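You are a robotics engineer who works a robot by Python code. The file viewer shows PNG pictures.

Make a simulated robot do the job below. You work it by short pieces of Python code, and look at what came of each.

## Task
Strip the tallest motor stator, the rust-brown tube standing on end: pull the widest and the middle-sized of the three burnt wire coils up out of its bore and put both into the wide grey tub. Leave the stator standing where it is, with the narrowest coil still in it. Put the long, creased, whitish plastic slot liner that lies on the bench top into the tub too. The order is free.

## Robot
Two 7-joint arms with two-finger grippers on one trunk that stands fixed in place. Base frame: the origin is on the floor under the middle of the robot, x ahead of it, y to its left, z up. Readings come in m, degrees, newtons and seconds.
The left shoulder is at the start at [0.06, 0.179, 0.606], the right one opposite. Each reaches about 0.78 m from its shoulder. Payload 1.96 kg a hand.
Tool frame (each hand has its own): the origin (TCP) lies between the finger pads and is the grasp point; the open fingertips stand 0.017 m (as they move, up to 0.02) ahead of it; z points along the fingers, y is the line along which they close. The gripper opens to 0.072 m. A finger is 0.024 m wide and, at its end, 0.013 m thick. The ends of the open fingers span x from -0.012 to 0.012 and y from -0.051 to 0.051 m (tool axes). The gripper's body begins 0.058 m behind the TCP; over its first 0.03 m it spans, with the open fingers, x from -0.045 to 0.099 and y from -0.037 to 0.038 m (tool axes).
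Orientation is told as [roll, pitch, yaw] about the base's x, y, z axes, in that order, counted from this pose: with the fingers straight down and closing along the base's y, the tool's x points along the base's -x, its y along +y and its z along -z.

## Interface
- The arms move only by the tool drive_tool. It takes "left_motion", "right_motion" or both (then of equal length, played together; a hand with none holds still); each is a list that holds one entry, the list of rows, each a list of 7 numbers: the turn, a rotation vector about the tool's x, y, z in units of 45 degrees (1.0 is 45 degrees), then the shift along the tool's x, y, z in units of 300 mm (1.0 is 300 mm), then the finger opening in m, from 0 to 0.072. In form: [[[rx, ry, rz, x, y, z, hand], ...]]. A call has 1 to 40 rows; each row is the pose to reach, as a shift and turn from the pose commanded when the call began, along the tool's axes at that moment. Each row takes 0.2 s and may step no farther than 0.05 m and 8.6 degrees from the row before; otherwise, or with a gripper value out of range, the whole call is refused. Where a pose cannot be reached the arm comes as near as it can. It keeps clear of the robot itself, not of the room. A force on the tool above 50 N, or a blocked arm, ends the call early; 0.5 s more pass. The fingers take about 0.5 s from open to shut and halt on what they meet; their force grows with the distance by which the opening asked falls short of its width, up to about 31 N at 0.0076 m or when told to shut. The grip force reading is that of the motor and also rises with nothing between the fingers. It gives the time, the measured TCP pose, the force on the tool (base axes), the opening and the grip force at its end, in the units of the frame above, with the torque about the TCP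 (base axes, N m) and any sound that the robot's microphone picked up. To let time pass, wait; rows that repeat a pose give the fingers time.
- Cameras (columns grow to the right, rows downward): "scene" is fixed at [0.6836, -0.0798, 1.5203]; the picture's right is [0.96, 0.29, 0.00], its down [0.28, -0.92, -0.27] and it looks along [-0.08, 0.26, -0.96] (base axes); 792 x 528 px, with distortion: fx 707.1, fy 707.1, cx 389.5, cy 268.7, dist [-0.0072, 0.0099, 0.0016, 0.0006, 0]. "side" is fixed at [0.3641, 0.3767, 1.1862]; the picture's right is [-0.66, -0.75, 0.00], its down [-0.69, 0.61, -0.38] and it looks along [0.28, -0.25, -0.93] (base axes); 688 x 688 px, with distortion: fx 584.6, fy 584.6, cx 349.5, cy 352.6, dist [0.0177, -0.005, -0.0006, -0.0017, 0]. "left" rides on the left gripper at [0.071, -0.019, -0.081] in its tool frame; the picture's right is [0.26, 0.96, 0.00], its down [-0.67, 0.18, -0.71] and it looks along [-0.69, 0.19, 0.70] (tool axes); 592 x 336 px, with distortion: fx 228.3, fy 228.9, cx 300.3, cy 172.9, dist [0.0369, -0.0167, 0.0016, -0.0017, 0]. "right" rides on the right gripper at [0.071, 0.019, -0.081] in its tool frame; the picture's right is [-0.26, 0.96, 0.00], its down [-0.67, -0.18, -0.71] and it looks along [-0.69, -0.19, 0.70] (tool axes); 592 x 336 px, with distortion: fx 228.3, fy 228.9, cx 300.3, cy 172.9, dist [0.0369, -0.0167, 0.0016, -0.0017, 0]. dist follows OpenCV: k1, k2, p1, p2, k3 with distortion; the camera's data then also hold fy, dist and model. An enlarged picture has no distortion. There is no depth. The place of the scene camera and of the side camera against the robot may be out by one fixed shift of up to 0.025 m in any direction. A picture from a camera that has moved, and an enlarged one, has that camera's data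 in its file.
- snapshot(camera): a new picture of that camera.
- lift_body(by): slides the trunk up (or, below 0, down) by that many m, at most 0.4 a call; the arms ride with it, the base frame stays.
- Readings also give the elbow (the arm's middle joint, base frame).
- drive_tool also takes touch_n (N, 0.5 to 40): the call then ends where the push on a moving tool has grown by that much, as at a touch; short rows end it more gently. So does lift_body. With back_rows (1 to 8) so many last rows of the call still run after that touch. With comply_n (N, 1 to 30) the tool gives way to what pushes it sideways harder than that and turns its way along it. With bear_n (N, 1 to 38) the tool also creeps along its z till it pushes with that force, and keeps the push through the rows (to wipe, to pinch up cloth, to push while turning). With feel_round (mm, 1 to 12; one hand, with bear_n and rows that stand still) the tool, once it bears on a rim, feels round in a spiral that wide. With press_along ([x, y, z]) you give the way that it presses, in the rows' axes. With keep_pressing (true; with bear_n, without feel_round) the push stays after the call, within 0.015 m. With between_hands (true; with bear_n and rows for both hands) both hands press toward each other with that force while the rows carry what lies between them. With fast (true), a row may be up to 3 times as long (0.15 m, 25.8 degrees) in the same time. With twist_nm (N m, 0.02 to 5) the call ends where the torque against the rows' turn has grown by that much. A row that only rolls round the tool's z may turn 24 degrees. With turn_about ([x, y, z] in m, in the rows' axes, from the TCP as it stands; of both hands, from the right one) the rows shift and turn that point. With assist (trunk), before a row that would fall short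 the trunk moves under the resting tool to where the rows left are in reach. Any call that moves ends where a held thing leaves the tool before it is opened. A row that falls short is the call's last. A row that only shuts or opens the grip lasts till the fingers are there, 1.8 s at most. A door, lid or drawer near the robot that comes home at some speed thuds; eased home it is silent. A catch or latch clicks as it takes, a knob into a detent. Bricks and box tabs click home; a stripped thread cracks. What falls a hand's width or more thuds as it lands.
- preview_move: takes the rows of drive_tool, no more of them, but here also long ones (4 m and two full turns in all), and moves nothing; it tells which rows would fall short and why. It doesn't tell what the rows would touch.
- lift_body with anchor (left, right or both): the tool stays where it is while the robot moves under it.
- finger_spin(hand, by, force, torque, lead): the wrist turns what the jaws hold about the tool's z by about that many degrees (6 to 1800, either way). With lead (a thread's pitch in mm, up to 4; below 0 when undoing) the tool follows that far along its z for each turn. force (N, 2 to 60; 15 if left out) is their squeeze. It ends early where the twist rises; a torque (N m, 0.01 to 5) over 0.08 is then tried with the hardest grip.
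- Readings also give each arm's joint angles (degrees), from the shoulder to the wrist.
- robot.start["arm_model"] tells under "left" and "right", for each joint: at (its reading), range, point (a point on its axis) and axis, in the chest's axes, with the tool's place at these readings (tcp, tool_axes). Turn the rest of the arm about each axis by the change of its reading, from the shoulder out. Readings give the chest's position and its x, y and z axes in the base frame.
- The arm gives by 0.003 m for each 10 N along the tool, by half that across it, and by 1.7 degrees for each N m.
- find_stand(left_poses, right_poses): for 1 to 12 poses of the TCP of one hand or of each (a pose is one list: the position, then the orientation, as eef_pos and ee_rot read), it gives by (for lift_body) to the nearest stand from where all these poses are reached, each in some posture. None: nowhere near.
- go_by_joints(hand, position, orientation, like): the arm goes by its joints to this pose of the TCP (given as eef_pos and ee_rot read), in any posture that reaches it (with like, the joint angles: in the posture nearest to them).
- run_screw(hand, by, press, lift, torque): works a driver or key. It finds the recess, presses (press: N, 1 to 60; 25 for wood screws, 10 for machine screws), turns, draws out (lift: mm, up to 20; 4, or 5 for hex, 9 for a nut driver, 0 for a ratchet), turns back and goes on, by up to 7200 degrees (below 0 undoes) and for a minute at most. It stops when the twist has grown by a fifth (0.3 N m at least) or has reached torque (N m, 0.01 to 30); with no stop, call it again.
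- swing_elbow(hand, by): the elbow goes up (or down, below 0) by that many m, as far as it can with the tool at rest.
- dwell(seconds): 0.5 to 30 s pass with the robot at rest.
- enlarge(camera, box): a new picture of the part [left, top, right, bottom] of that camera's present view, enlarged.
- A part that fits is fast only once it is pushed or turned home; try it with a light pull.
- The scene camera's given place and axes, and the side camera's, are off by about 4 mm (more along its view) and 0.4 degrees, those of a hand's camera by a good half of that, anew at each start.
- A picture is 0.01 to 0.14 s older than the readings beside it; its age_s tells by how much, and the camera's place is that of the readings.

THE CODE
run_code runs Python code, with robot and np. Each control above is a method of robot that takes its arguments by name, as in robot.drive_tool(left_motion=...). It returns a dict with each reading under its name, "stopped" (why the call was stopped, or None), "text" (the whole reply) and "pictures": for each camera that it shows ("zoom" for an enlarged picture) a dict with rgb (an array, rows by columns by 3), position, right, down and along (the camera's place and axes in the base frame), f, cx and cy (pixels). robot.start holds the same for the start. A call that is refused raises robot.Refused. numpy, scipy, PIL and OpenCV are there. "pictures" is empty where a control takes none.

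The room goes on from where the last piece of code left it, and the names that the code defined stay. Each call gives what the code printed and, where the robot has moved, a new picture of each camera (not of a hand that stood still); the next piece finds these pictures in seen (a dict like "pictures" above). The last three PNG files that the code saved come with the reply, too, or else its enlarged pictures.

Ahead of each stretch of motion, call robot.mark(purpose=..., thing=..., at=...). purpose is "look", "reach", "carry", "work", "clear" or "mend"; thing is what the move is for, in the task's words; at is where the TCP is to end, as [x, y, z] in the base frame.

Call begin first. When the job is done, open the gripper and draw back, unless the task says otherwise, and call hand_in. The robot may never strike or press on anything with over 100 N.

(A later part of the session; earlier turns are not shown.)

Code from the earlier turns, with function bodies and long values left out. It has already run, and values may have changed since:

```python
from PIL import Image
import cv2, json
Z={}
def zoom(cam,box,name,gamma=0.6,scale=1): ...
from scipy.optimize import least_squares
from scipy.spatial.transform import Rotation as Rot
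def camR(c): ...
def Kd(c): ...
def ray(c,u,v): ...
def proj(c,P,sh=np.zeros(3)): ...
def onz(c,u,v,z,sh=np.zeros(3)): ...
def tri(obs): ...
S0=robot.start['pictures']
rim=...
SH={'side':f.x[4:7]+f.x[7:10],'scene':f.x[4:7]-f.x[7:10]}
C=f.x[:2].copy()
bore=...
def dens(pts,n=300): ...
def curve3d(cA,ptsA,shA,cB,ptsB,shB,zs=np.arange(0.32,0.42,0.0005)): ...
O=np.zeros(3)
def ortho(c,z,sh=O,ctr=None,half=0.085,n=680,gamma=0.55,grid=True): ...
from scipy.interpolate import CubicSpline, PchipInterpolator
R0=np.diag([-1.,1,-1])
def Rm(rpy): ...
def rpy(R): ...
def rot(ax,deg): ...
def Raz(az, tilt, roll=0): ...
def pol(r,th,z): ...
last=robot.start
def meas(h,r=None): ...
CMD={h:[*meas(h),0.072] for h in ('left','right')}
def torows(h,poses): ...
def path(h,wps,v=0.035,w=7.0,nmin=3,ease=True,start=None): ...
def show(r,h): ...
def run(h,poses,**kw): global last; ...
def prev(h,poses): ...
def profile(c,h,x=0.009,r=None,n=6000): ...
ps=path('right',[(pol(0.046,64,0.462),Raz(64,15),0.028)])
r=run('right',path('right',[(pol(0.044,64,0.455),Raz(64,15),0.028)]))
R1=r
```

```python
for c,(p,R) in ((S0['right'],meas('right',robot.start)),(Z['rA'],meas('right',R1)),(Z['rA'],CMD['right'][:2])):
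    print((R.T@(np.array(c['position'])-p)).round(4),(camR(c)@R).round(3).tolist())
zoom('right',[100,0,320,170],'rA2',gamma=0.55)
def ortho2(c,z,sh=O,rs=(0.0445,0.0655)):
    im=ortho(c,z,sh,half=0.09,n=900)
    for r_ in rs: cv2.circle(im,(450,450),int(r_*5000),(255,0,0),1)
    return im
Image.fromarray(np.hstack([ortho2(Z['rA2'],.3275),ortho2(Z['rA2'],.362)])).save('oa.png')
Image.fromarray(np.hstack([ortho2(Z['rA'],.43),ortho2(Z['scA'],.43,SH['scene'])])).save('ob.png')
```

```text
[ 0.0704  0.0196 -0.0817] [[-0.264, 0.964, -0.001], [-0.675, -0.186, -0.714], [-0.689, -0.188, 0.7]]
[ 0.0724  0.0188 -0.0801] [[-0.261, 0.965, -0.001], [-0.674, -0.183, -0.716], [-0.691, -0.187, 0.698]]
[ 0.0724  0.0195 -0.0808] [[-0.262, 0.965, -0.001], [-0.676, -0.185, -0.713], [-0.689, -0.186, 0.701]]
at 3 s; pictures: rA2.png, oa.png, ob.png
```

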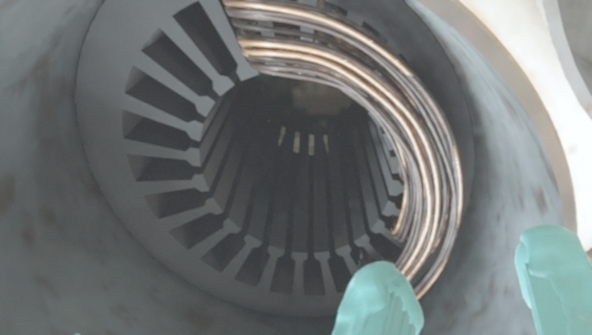

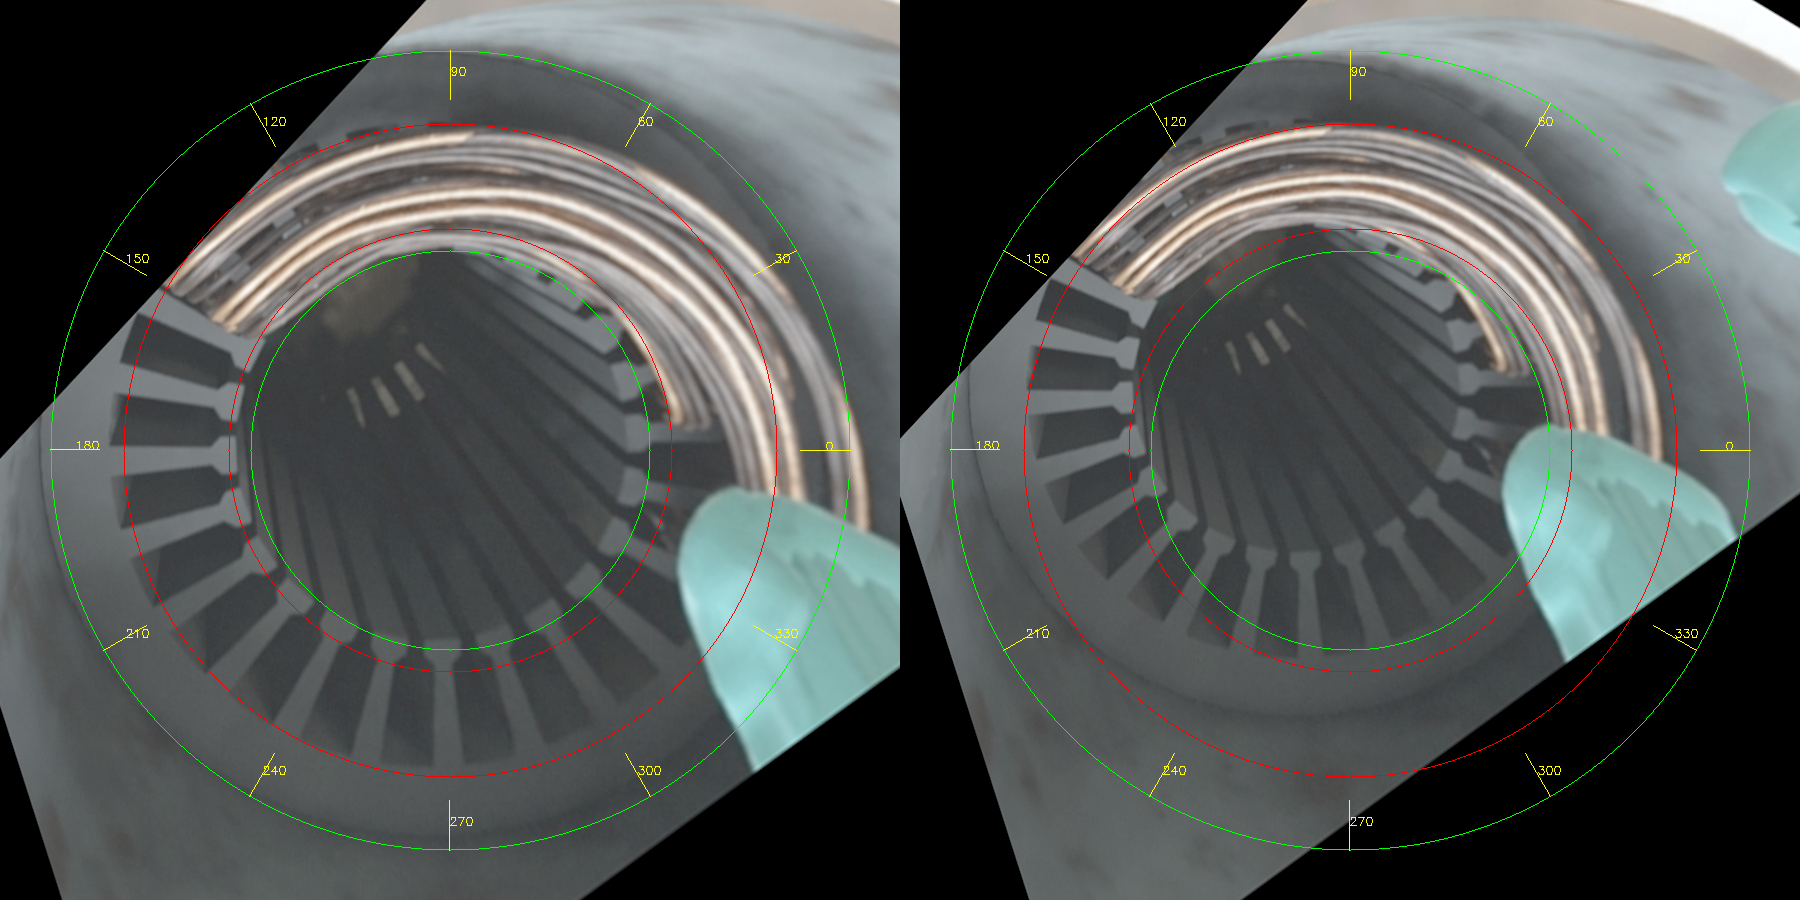

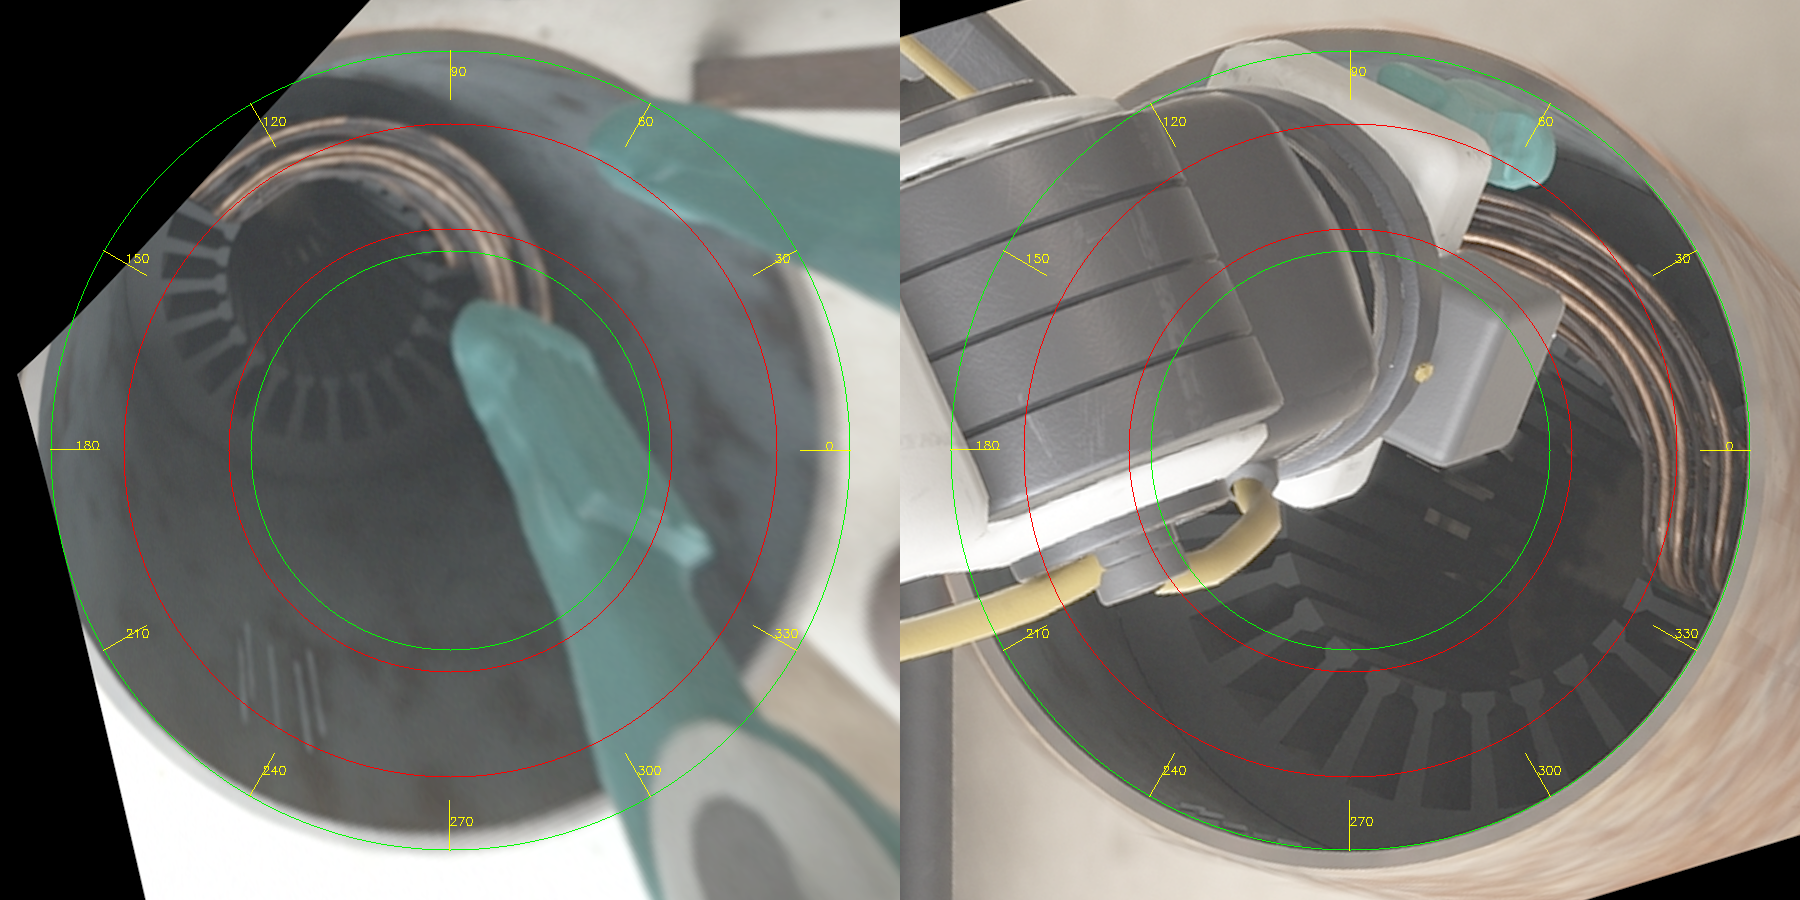

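```python
MOUNT={'right':np.array([0.073,0.0213,-0.081])}
MR={'right':camR({'right':[-0.2625,0.9645,-0.001],'down':[-0.675,-0.185,-0.714],'along':[-0.6895,-0.187,0.700]})}
def fixcam(c,h,p,R):
    d=dict(c);d['position']=p+R@MOUNT[h];M=MR[h]@R.T;d['right'],d['down'],d['along']=M;return d
def edgefit(c,z,r0,ths,ctr,sh=O,sign=1,w=0.004):
    pts=[];g=cv2.GaussianBlur(c['rgb'].astype(np.float32).mean(2),(0,0),0.7)
    for t in ths:
        rs=np.linspace(r0-w,r0+w,81);u=np.array([np.cos(np.radians(t)),np.sin(np.radians(t))])
        P=np.c_[ctr+rs[:,None]*u,np.full(81,z)];q=proj(c,P,sh).astype(np.float32)
        if q.min()<1 or q[:,0].max()>g.shape[1]-2 or q[:,1].max()>g.shape[0]-2: continue
        v=cv2.remap(g,q[:,:1],q[:,1:],cv2.INTER_CUBIC)[:,0];d=np.convolve(np.gradient(v),np.ones(5),'same')*sign
        i=np.argmax(d[3:-3])+3;pts.append(q[i])
    return np.array(pts)
def circ(c,pts,z,sh=O):
    P=np.array([onz(c,u,v,z,sh) for u,v in pts])
    g=least_squares(lambda p:np.hypot(P[:,0]-p[0],P[:,1]-p[1])-p[2],[.4,.05,.08],loss='soft_l1',f_scale=3e-4);return g.x.round(4),np.median(abs(g.fun)).round(4)
pA=(CMD['right'][0]+meas('right',R1)[0])/2;RA=CMD['right'][1]
p0,Rs=meas('right',robot.start)
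ptsA=edgefit(Z['rA'],.43,.078,list(range(60,125,4))+list(range(-30,25,4))+list(range(208,290,4)),C+[-.004,.002],w=0.0025)
ptsB=edgefit(Z['rA2'],.3275,.0391,[155+15*i for i in range(16)],C+[-.004,.002],w=0.0015)
for z in (.424,.427,.430):
    print(z,circ(fixcam(Z['rA'],'right',pA,RA),ptsA,z),circ(fixcam(Z['r0'],'right',p0,Rs),rim['r0'],z))
for z in (.321,.324,.327):
    print(z,circ(fixcam(Z['rA2'],'right',pA,RA),ptsB,z),circ(fixcam(Z['r1'],'right',p0,Rs),bore['r1'],z))
zoom('side',[440,335,550,455],'siA',gamma=0.6,scale=2)
```

```text
0.424 (array([0.4176, 0.0355, 0.0836]), np.float64(0.0003)) (array([0.4192, 0.0374, 0.0833]), np.float64(0.0002))
0.427 (array([0.4164, 0.0374, 0.0814]), np.float64(0.0003)) (array([0.4173, 0.0383, 0.0817]), np.float64(0.0002))
0.43 (array([0.4152, 0.0393, 0.0792]), np.float64(0.0003)) (array([0.4154, 0.0392, 0.08  ]), np.float64(0.0002))
0.321 (array([0.4164, 0.0375, 0.0404]), np.float64(0.0001)) (array([0.418 , 0.0382, 0.0407]), np.float64(0.0001))
0.324 (array([0.4157, 0.0384, 0.0399]), np.float64(0.0001)) (array([0.4169, 0.0387, 0.0402]), np.float64(0.0001))
0.327 (array([0.4151, 0.0394, 0.0393]), np.float64(0.0001)) (array([0.4158, 0.0392, 0.0397]), np.float64(0.0001))
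at 3 s; pictures: siA.png
```

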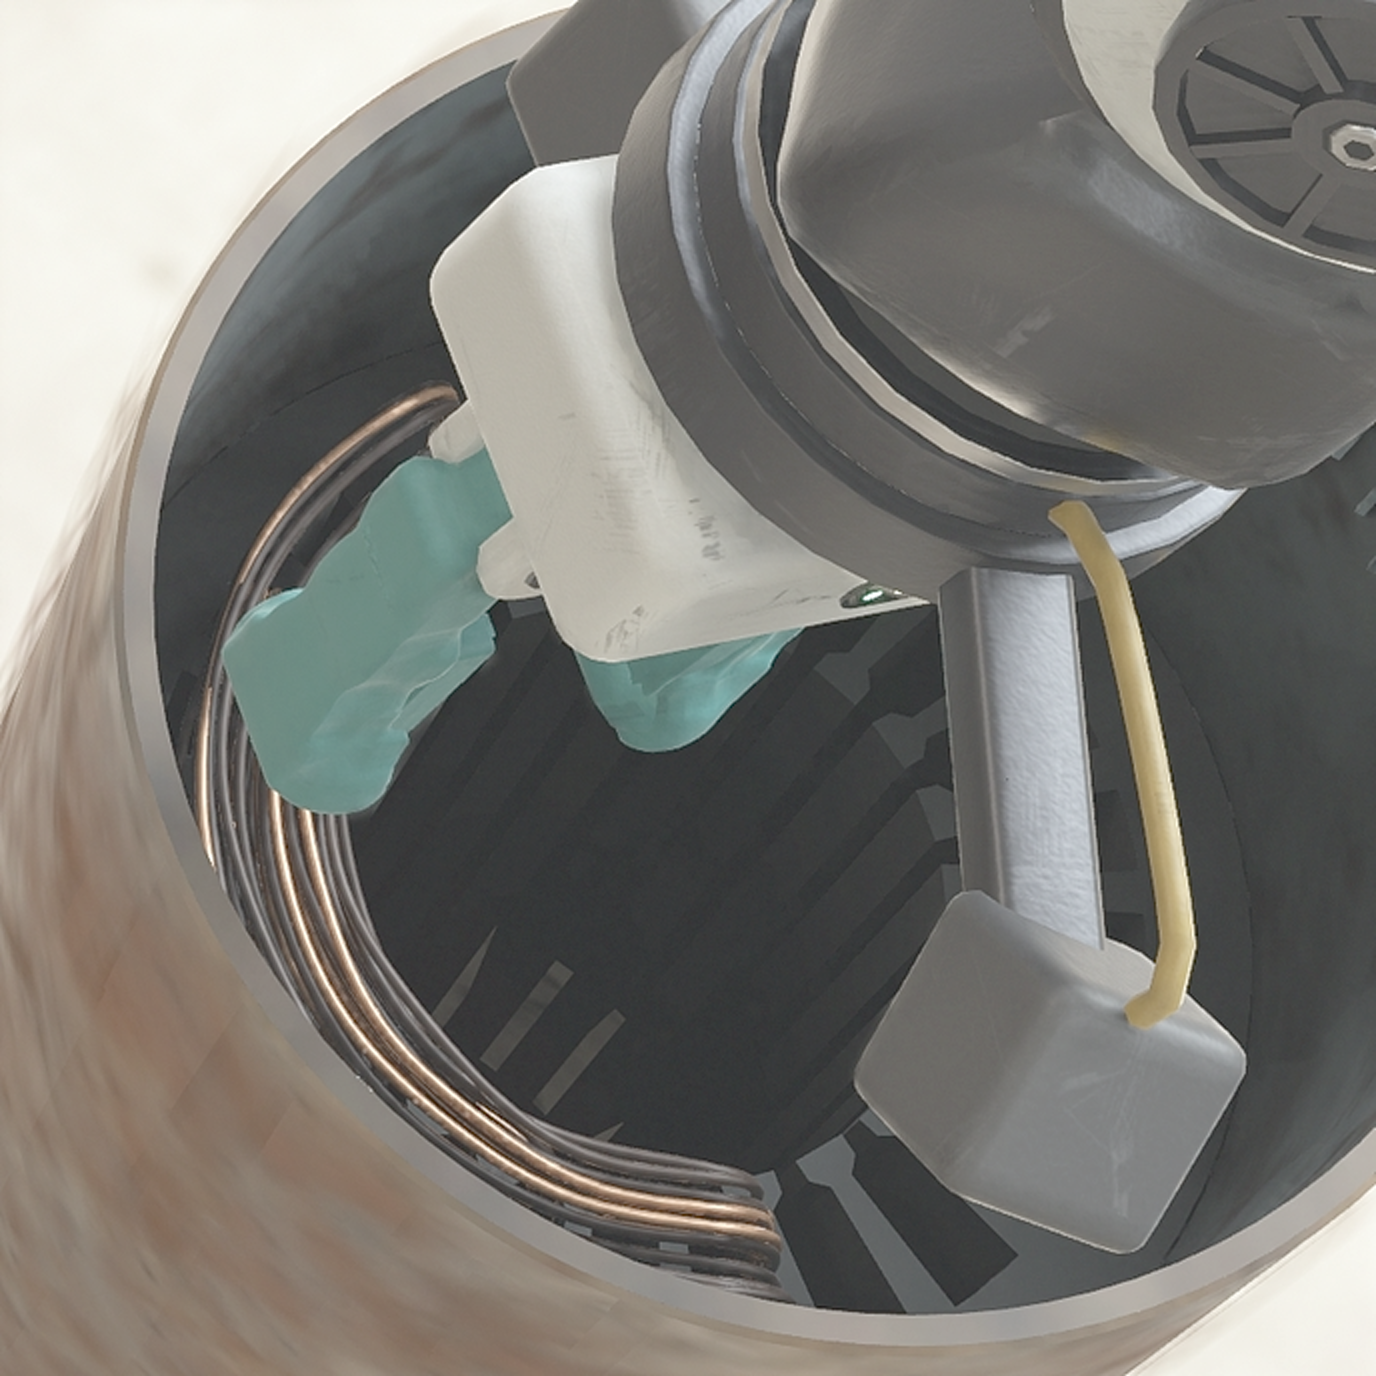

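```python
dC=np.array([0.4156,0.0391,0.429])-np.r_[C,0.4302]
C=np.array([0.4156,0.0391])
for k in SH: SH[k]=SH[k]+dC
r=run('right',path('right',[(pol(0.0495,64,0.390),Raz(64,13),0.025)],v=0.012))
RB=r
def handpic(name,box,h='right',gamma=0.5,scale=2):
    z=zoom(h,box,name,gamma=gamma,scale=scale)
    p=(CMD[h][0]+meas(h)[0])/2
    Z[name]=fixcam(z,h,p,CMD[h][1]);return Z[name]
def overlay(name,curves,sh=O,gamma=0.5,scale=2):
    c=Z[name];im=cv2.resize((255*(c['rgb']/255.)**gamma).astype(np.uint8),None,fx=scale,fy=scale,interpolation=cv2.INTER_CUBIC)
    for P,col in curves:
        for q in proj(c,P,sh):
            if np.all(abs(q)<5000): cv2.circle(im,(int((q[0]+.5)*scale),int((q[1]+.5)*scale)),2,col,-1)
    Image.fromarray(im).save(name+'_ov.png')
arc=lambda r_,z,a=-18,b=146:np.array([pol(r_,t,z) for t in np.arange(a,b+1,4)])
handpic('rB',[170,0,420,200])
overlay('rB',[(arc(.0645,.362),(255,0,0)),(arc(.045,.357),(0,255,0)),(arc(.08,.326),(0,0,255)),(arc(.04,.326,-180,180),(0,0,255)),(arc(.08,.36,52,76),(255,255,0))])
```

```text
t 4.7 stop None {'eef_pos': [0.4362, 0.0845, 0.3923], 'ee_rot': [13.1, 0.0, -26.0], 'force': [-1.1, -1.4, 0.5], 'moment': [0.04, -0.01, 0.04], 'finger_gap': 0.0243, 'gripper_force': 0.1, 'joint angles': [-30.3, 38.5, 2.1, 102.0, 11.7, 28.7, 48.1], 'elbow': [0.2259, -0.0794, 0.795]} chest z 0.6059
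{"right joints allow a turn about the tool's z of": [160.0, -270.0]}
at 5 s; pictures: scene, right, side, rB.png, rB_ov.png
```

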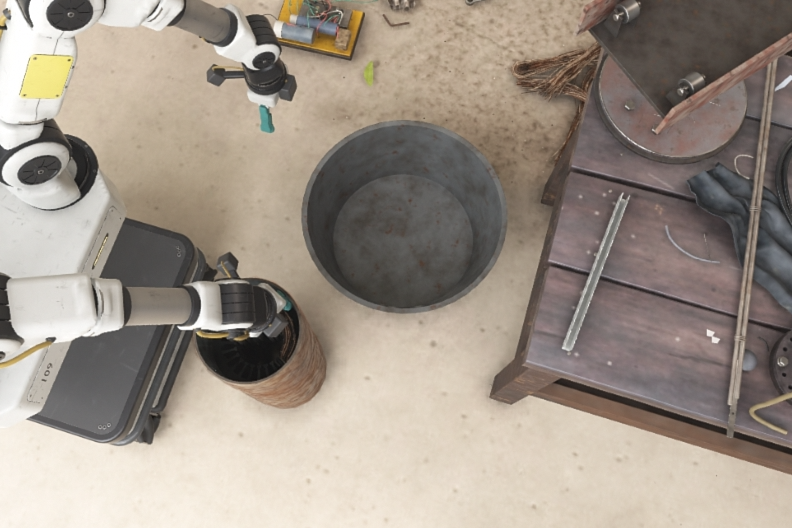

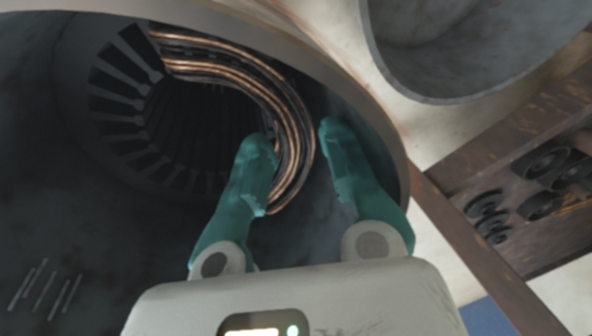

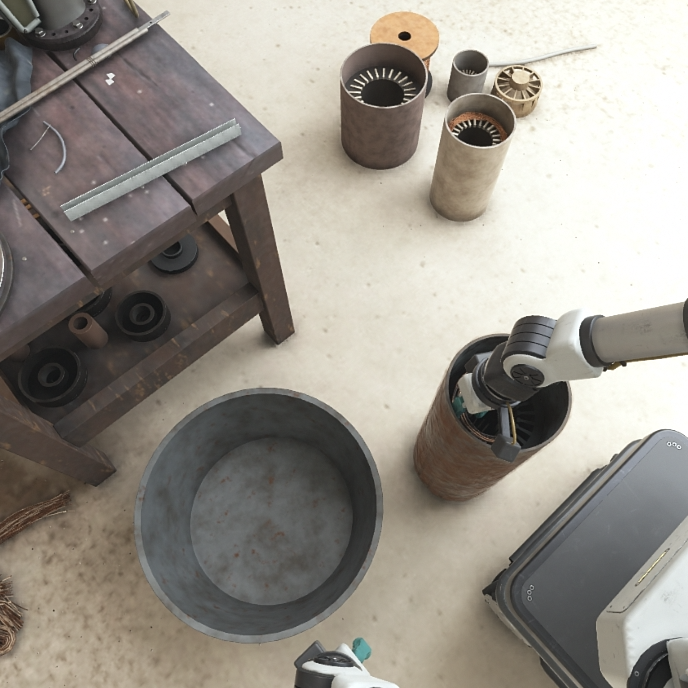

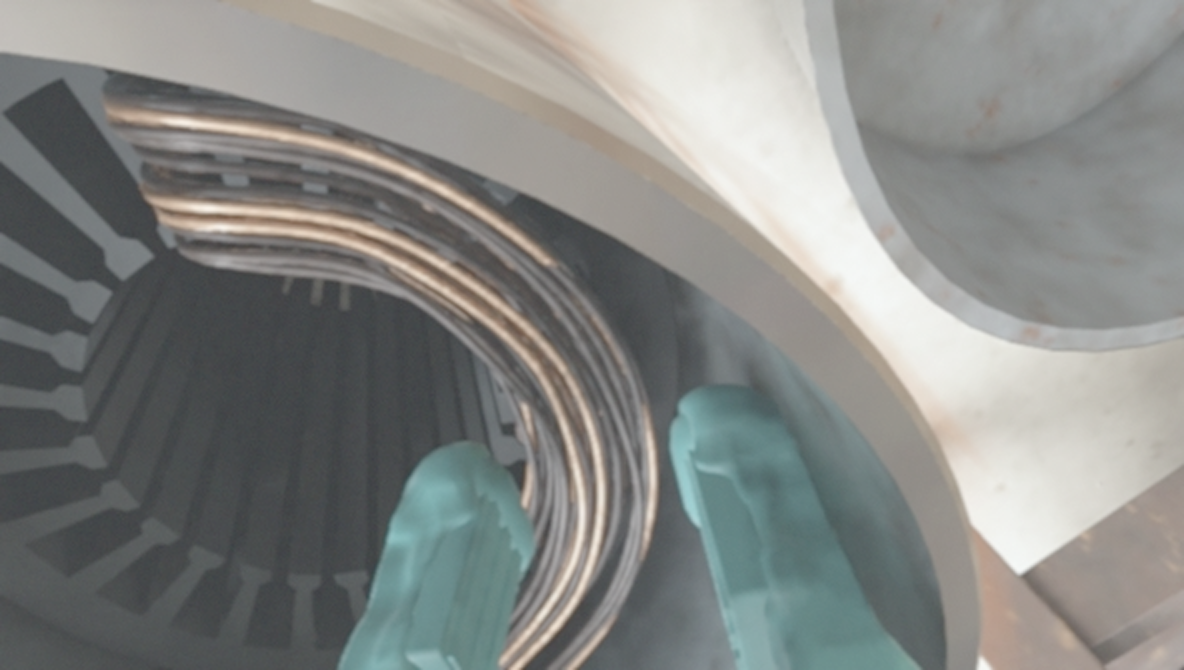

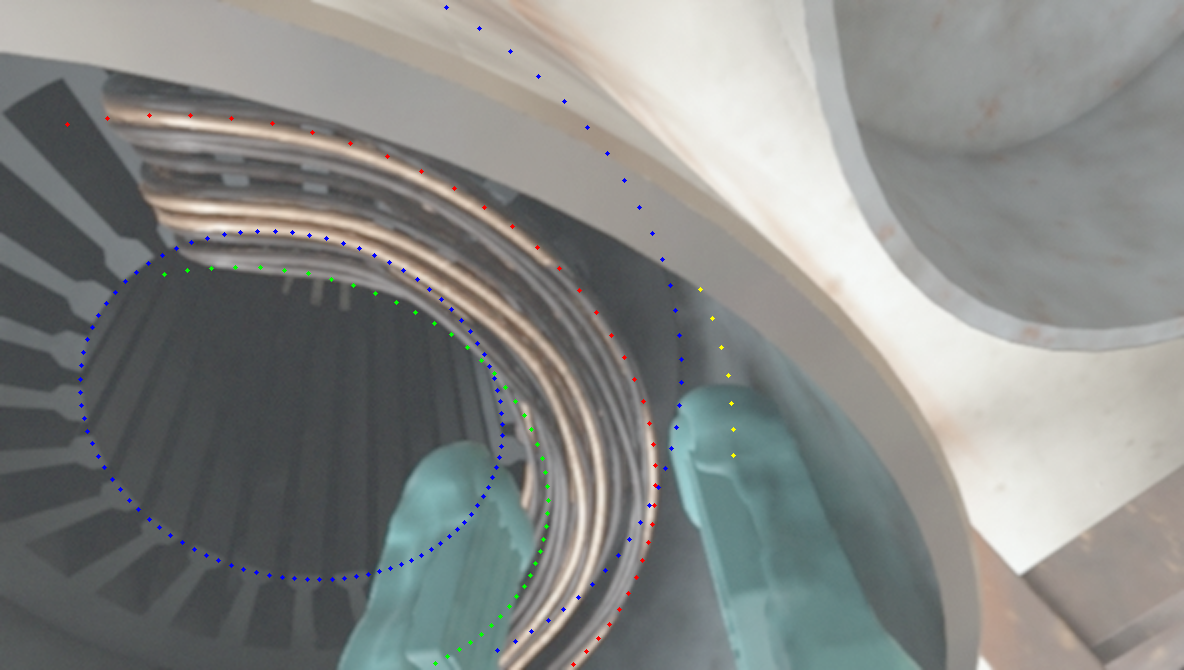

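```python
r=run('right',path('right',[(pol(0.0495,64,0.367),Raz(64,13),0.025)],v=0.004,ease=False),touch_n=6)
print(r['text'])
handpic('rC',[170,30,420,230])
overlay('rC',[(arc(.0645,.362),(255,0,0)),(arc(.045,.357),(0,255,0)),(arc(.04,.326,-180,180),(0,0,255))])
```

```text
t 6.4 stop None {'eef_pos': [0.4361, 0.0844, 0.3672], 'ee_rot': [13.1, 0.0, -26.0], 'force': [-1.3, -0.4, 0.4], 'moment': [-0.03, -0.02, 0.0], 'finger_gap': 0.0243, 'gripper_force': 0.1, 'joint angles': [-29.8, 42.1, 2.7, 101.4, 12.0, 25.7, 47.3], 'elbow': [0.2382, -0.0742, 0.7837]} chest z 0.6058
{"right joints allow a turn about the tool's z of": [160.0, -270.0]}
t: 6.4
left_eef_pos: [0.3115, 0.44, 0.3916]
left_ee_rot: [-0.2, 0.1, -0.1]
left_force: [0.1, 0.1, -0.4]
left_moment: [0.01, -0.02, 0.0]
left_finger_gap: 0.0718
left_gripper_force: 0.0
left_joint angles: [51.9, 29.3, 6.3, 117.6, -5.6, 33.3, -41.7]
left_elbow: [0.1605, 0.3029, 0.8226]
right_eef_pos: [0.4361, 0.0844, 0.3672]
right_ee_rot: [13.1, 0.0, -26.0]
right_force: [-1.3, -0.4, 0.4]
right_moment: [-0.03, -0.02, 0.0]
right_finger_gap: 0.0243
right_gripper_force: 0.1
right_joint angles: [-29.8, 42.1, 2.7, 101.4, 12.0, 25.7, 47.3]
right_elbow: [0.2382, -0.0742, 0.7837]
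right joints allow a turn about the tool's z of: [160.0, -270.0]
trunk travel left (down, up): [-0.151, 0.839]
chest position: [0.0011, 0.0021, 0.6058]
chest axes: [[1.0, 0.0001, -0.0016], [-0.0001, 1.0, -0.0014], [0.0016, 0.0014, 1.0]]
at 6 s; pictures: scene, right, side, rC.png, rC_ov.png
```

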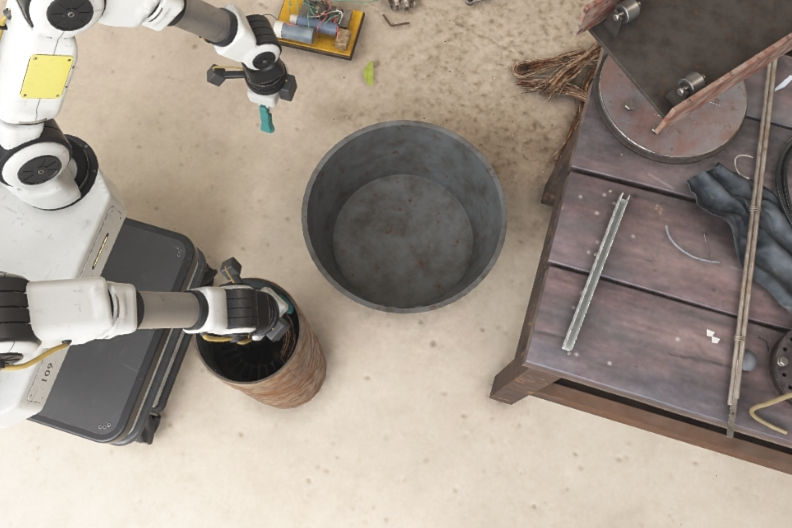

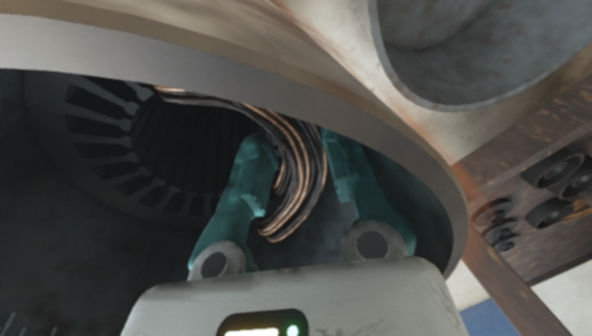

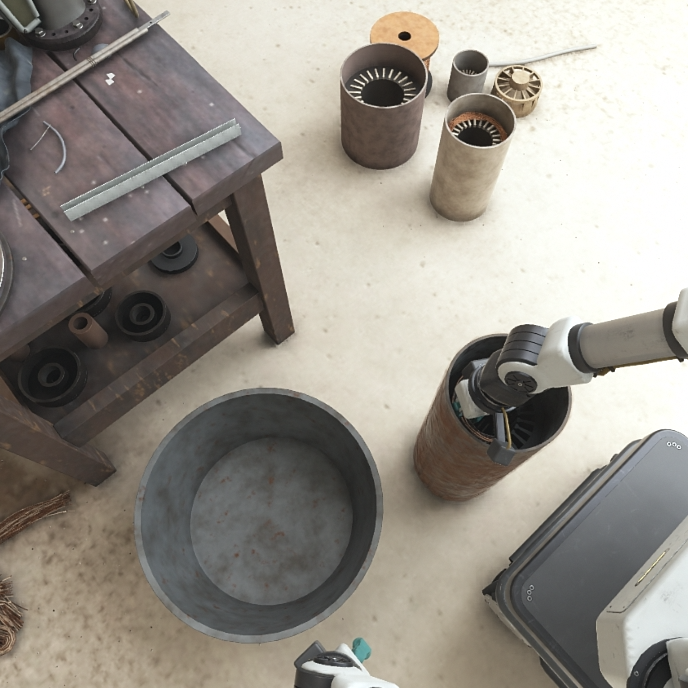

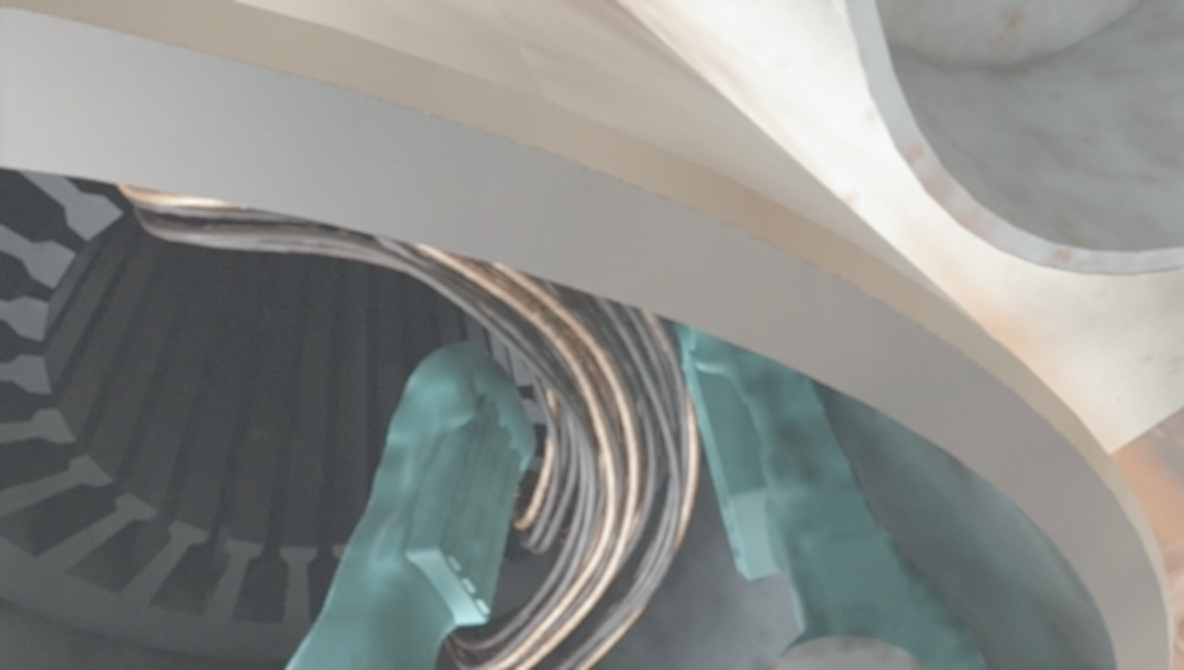

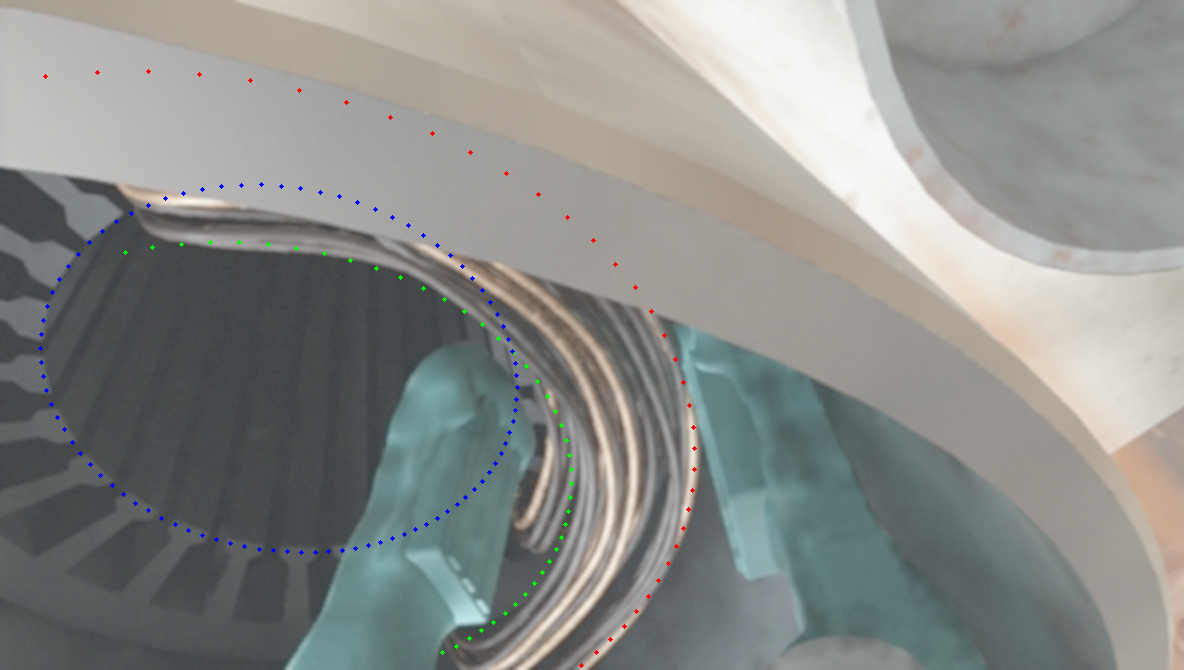

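```python
G=Raz(64,13)
r=run('right',[(pol(0.0495,64,0.367),G,0.0),(pol(0.0505,64,0.367),G,0.0),(pol(0.0515,64,0.367),G,0.0)])
handpic('rC',[170,30,420,230]);
```

```text
t 7.5 stop None {'eef_pos': [0.4387, 0.0881, 0.3674], 'ee_rot': [13.4, -0.1, -26.0], 'force': [3.7, 6.7, -0.3], 'moment': [0.08, -0.09, 0.0], 'finger_gap': 0.009, 'gripper_force': 31.2, 'joint angles': [-30.1, 42.4, 2.7, 100.6, 12.0, 25.9, 47.5], 'elbow': [0.2373, -0.0732, 0.7824]} chest z 0.6058
{"right joints allow a turn about the tool's z of": [160.0, -270.0]}
at 8 s; pictures: scene, right, side, rC.png
```

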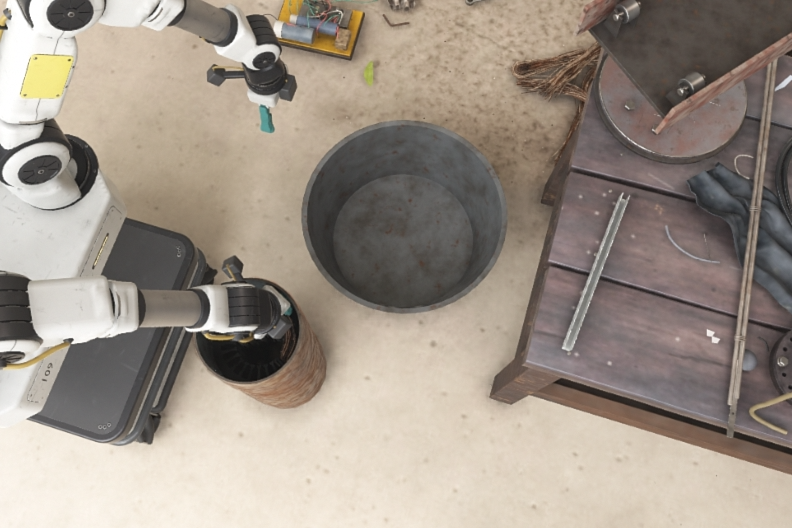

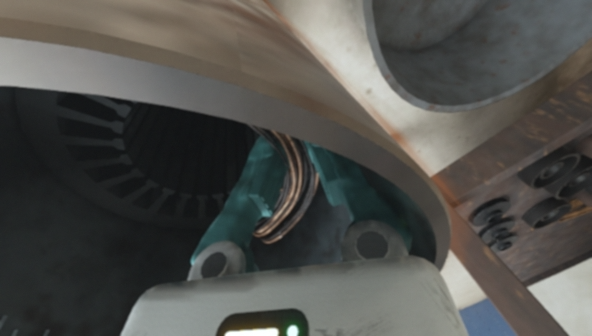

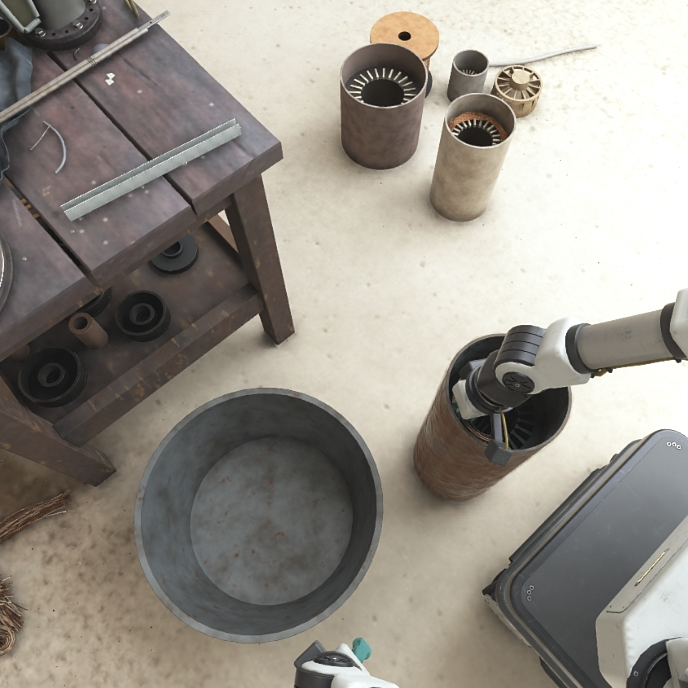

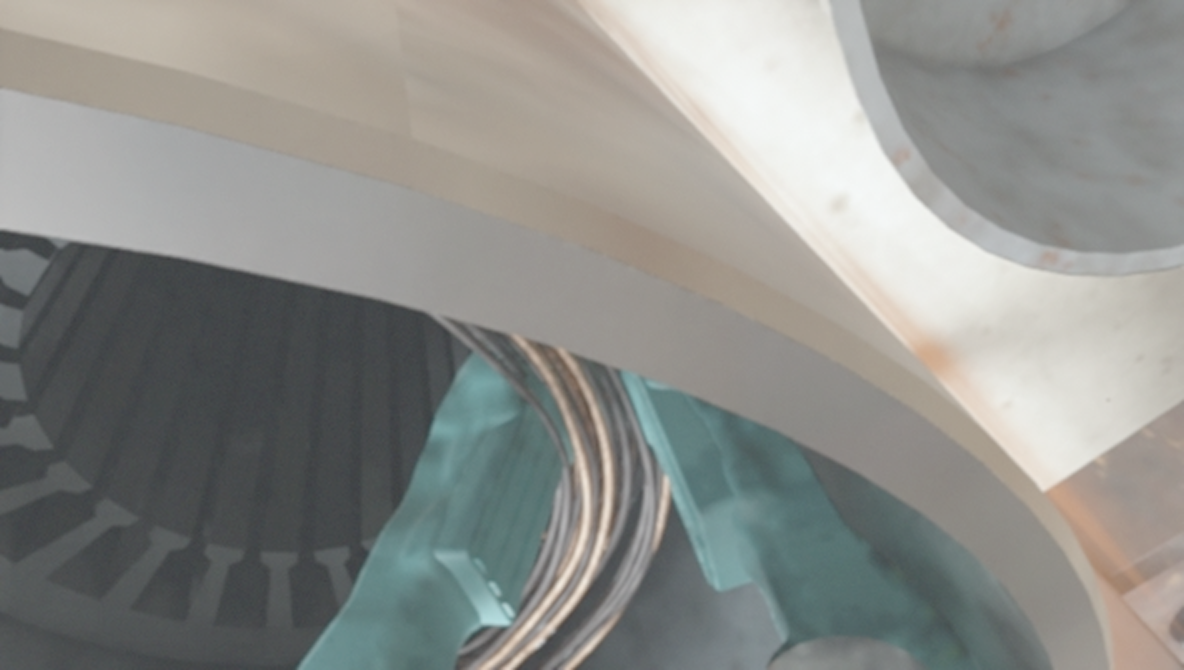

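```python
robot.mark(purpose='work',thing='widest burnt wire coil, pulled up out of the bore',at=pol(0.054,64,0.73).round(4).tolist())
r=run('right',[(pol(0.0535,64,0.368),G,0.0),(pol(0.054,64,0.371),G,0.0)]+[(pol(0.054,64,z),G,0.0) for z in np.arange(0.376,0.412,0.005)],touch_n=25)
handpic('rD',[170,0,420,200]);
```

```text
t 9.9 stop None {'eef_pos': [0.4389, 0.0888, 0.4141], 'ee_rot': [13.0, -0.1, -26.0], 'force': [-0.3, -0.3, -2.0], 'moment': [0.02, 0.05, -0.03], 'finger_gap': 0.009, 'gripper_force': 30.7, 'joint angles': [-31.1, 36.3, 1.5, 100.9, 11.3, 32.1, 49.2], 'elbow': [0.219, -0.0815, 0.8022]} chest z 0.6058
{"right joints allow a turn about the tool's z of": [160.0, -270.0], 'heard': 'pop'}
at 10 s; pictures: scene, right, side, rD.png
```

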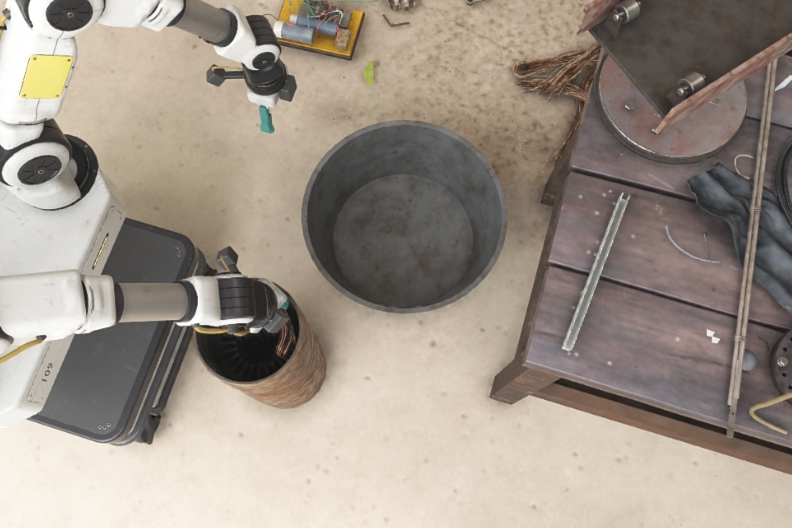

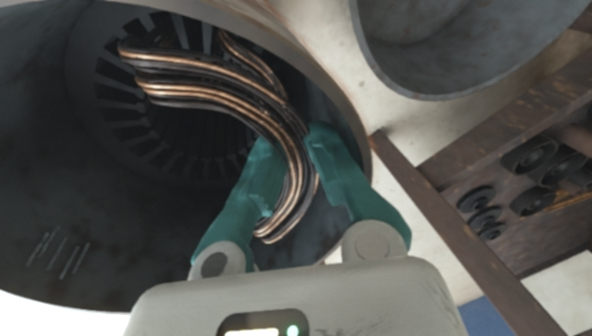

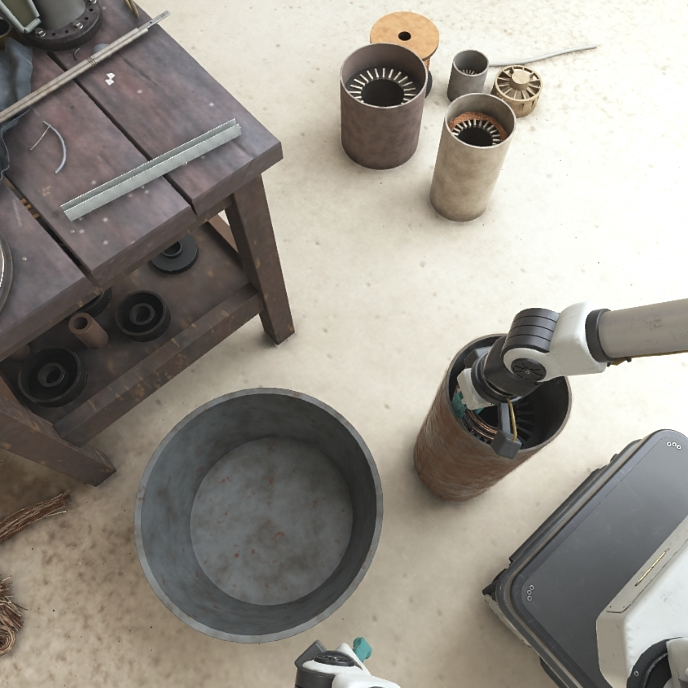

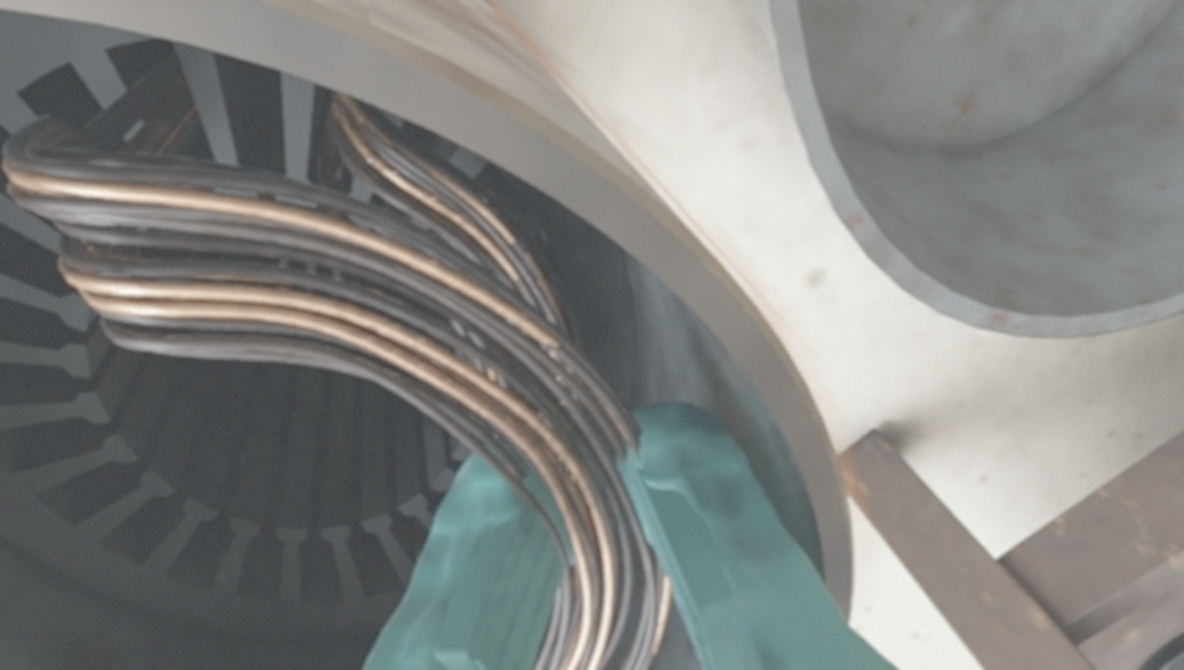

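```python
def lift(by,**kw):
    global last
    z0=last['chest position'][2]
    r=robot.lift_body(by=by,**kw);last=r
    dz=r['chest position'][2]-z0
    for h in CMD:
        if kw.get('anchor') not in (h,'both'): CMD[h][0]=CMD[h][0]+[0,0,dz]
    show(r,'right');print(dz,CMD['right'][0],CMD['left'][0],r['left_eef_pos']);return r
r=lift(0.31)
RE=r
handpic('rE',[0,0,450,255])
zoom('side',[380,270,620,510],'siE',gamma=0.7,scale=2)
zoom('scene',[140,230,340,410],'scE',gamma=0.7,scale=2)
```

```text
t 14.1 stop None {'eef_pos': [0.4395, 0.0888, 0.7218], 'ee_rot': [13.0, -0.1, -26.0], 'force': [-0.5, 0.5, -1.7], 'moment': [-0.03, 0.01, -0.04], 'finger_gap': 0.0013, 'gripper_force': 27.5, 'joint angles': [-31.2, 36.4, 1.5, 101.0, 11.2, 31.8, 49.3], 'elbow': [0.2198, -0.0823, 1.1156]} chest z 0.9165
0.3107 [0.43927204 0.08763488 0.7217    ] [0.3117 0.439  0.703 ] [0.3109, 0.4388, 0.7004]
at 14 s; pictures: scene, right, left, side, rE.png, siE.png, scE.png
```

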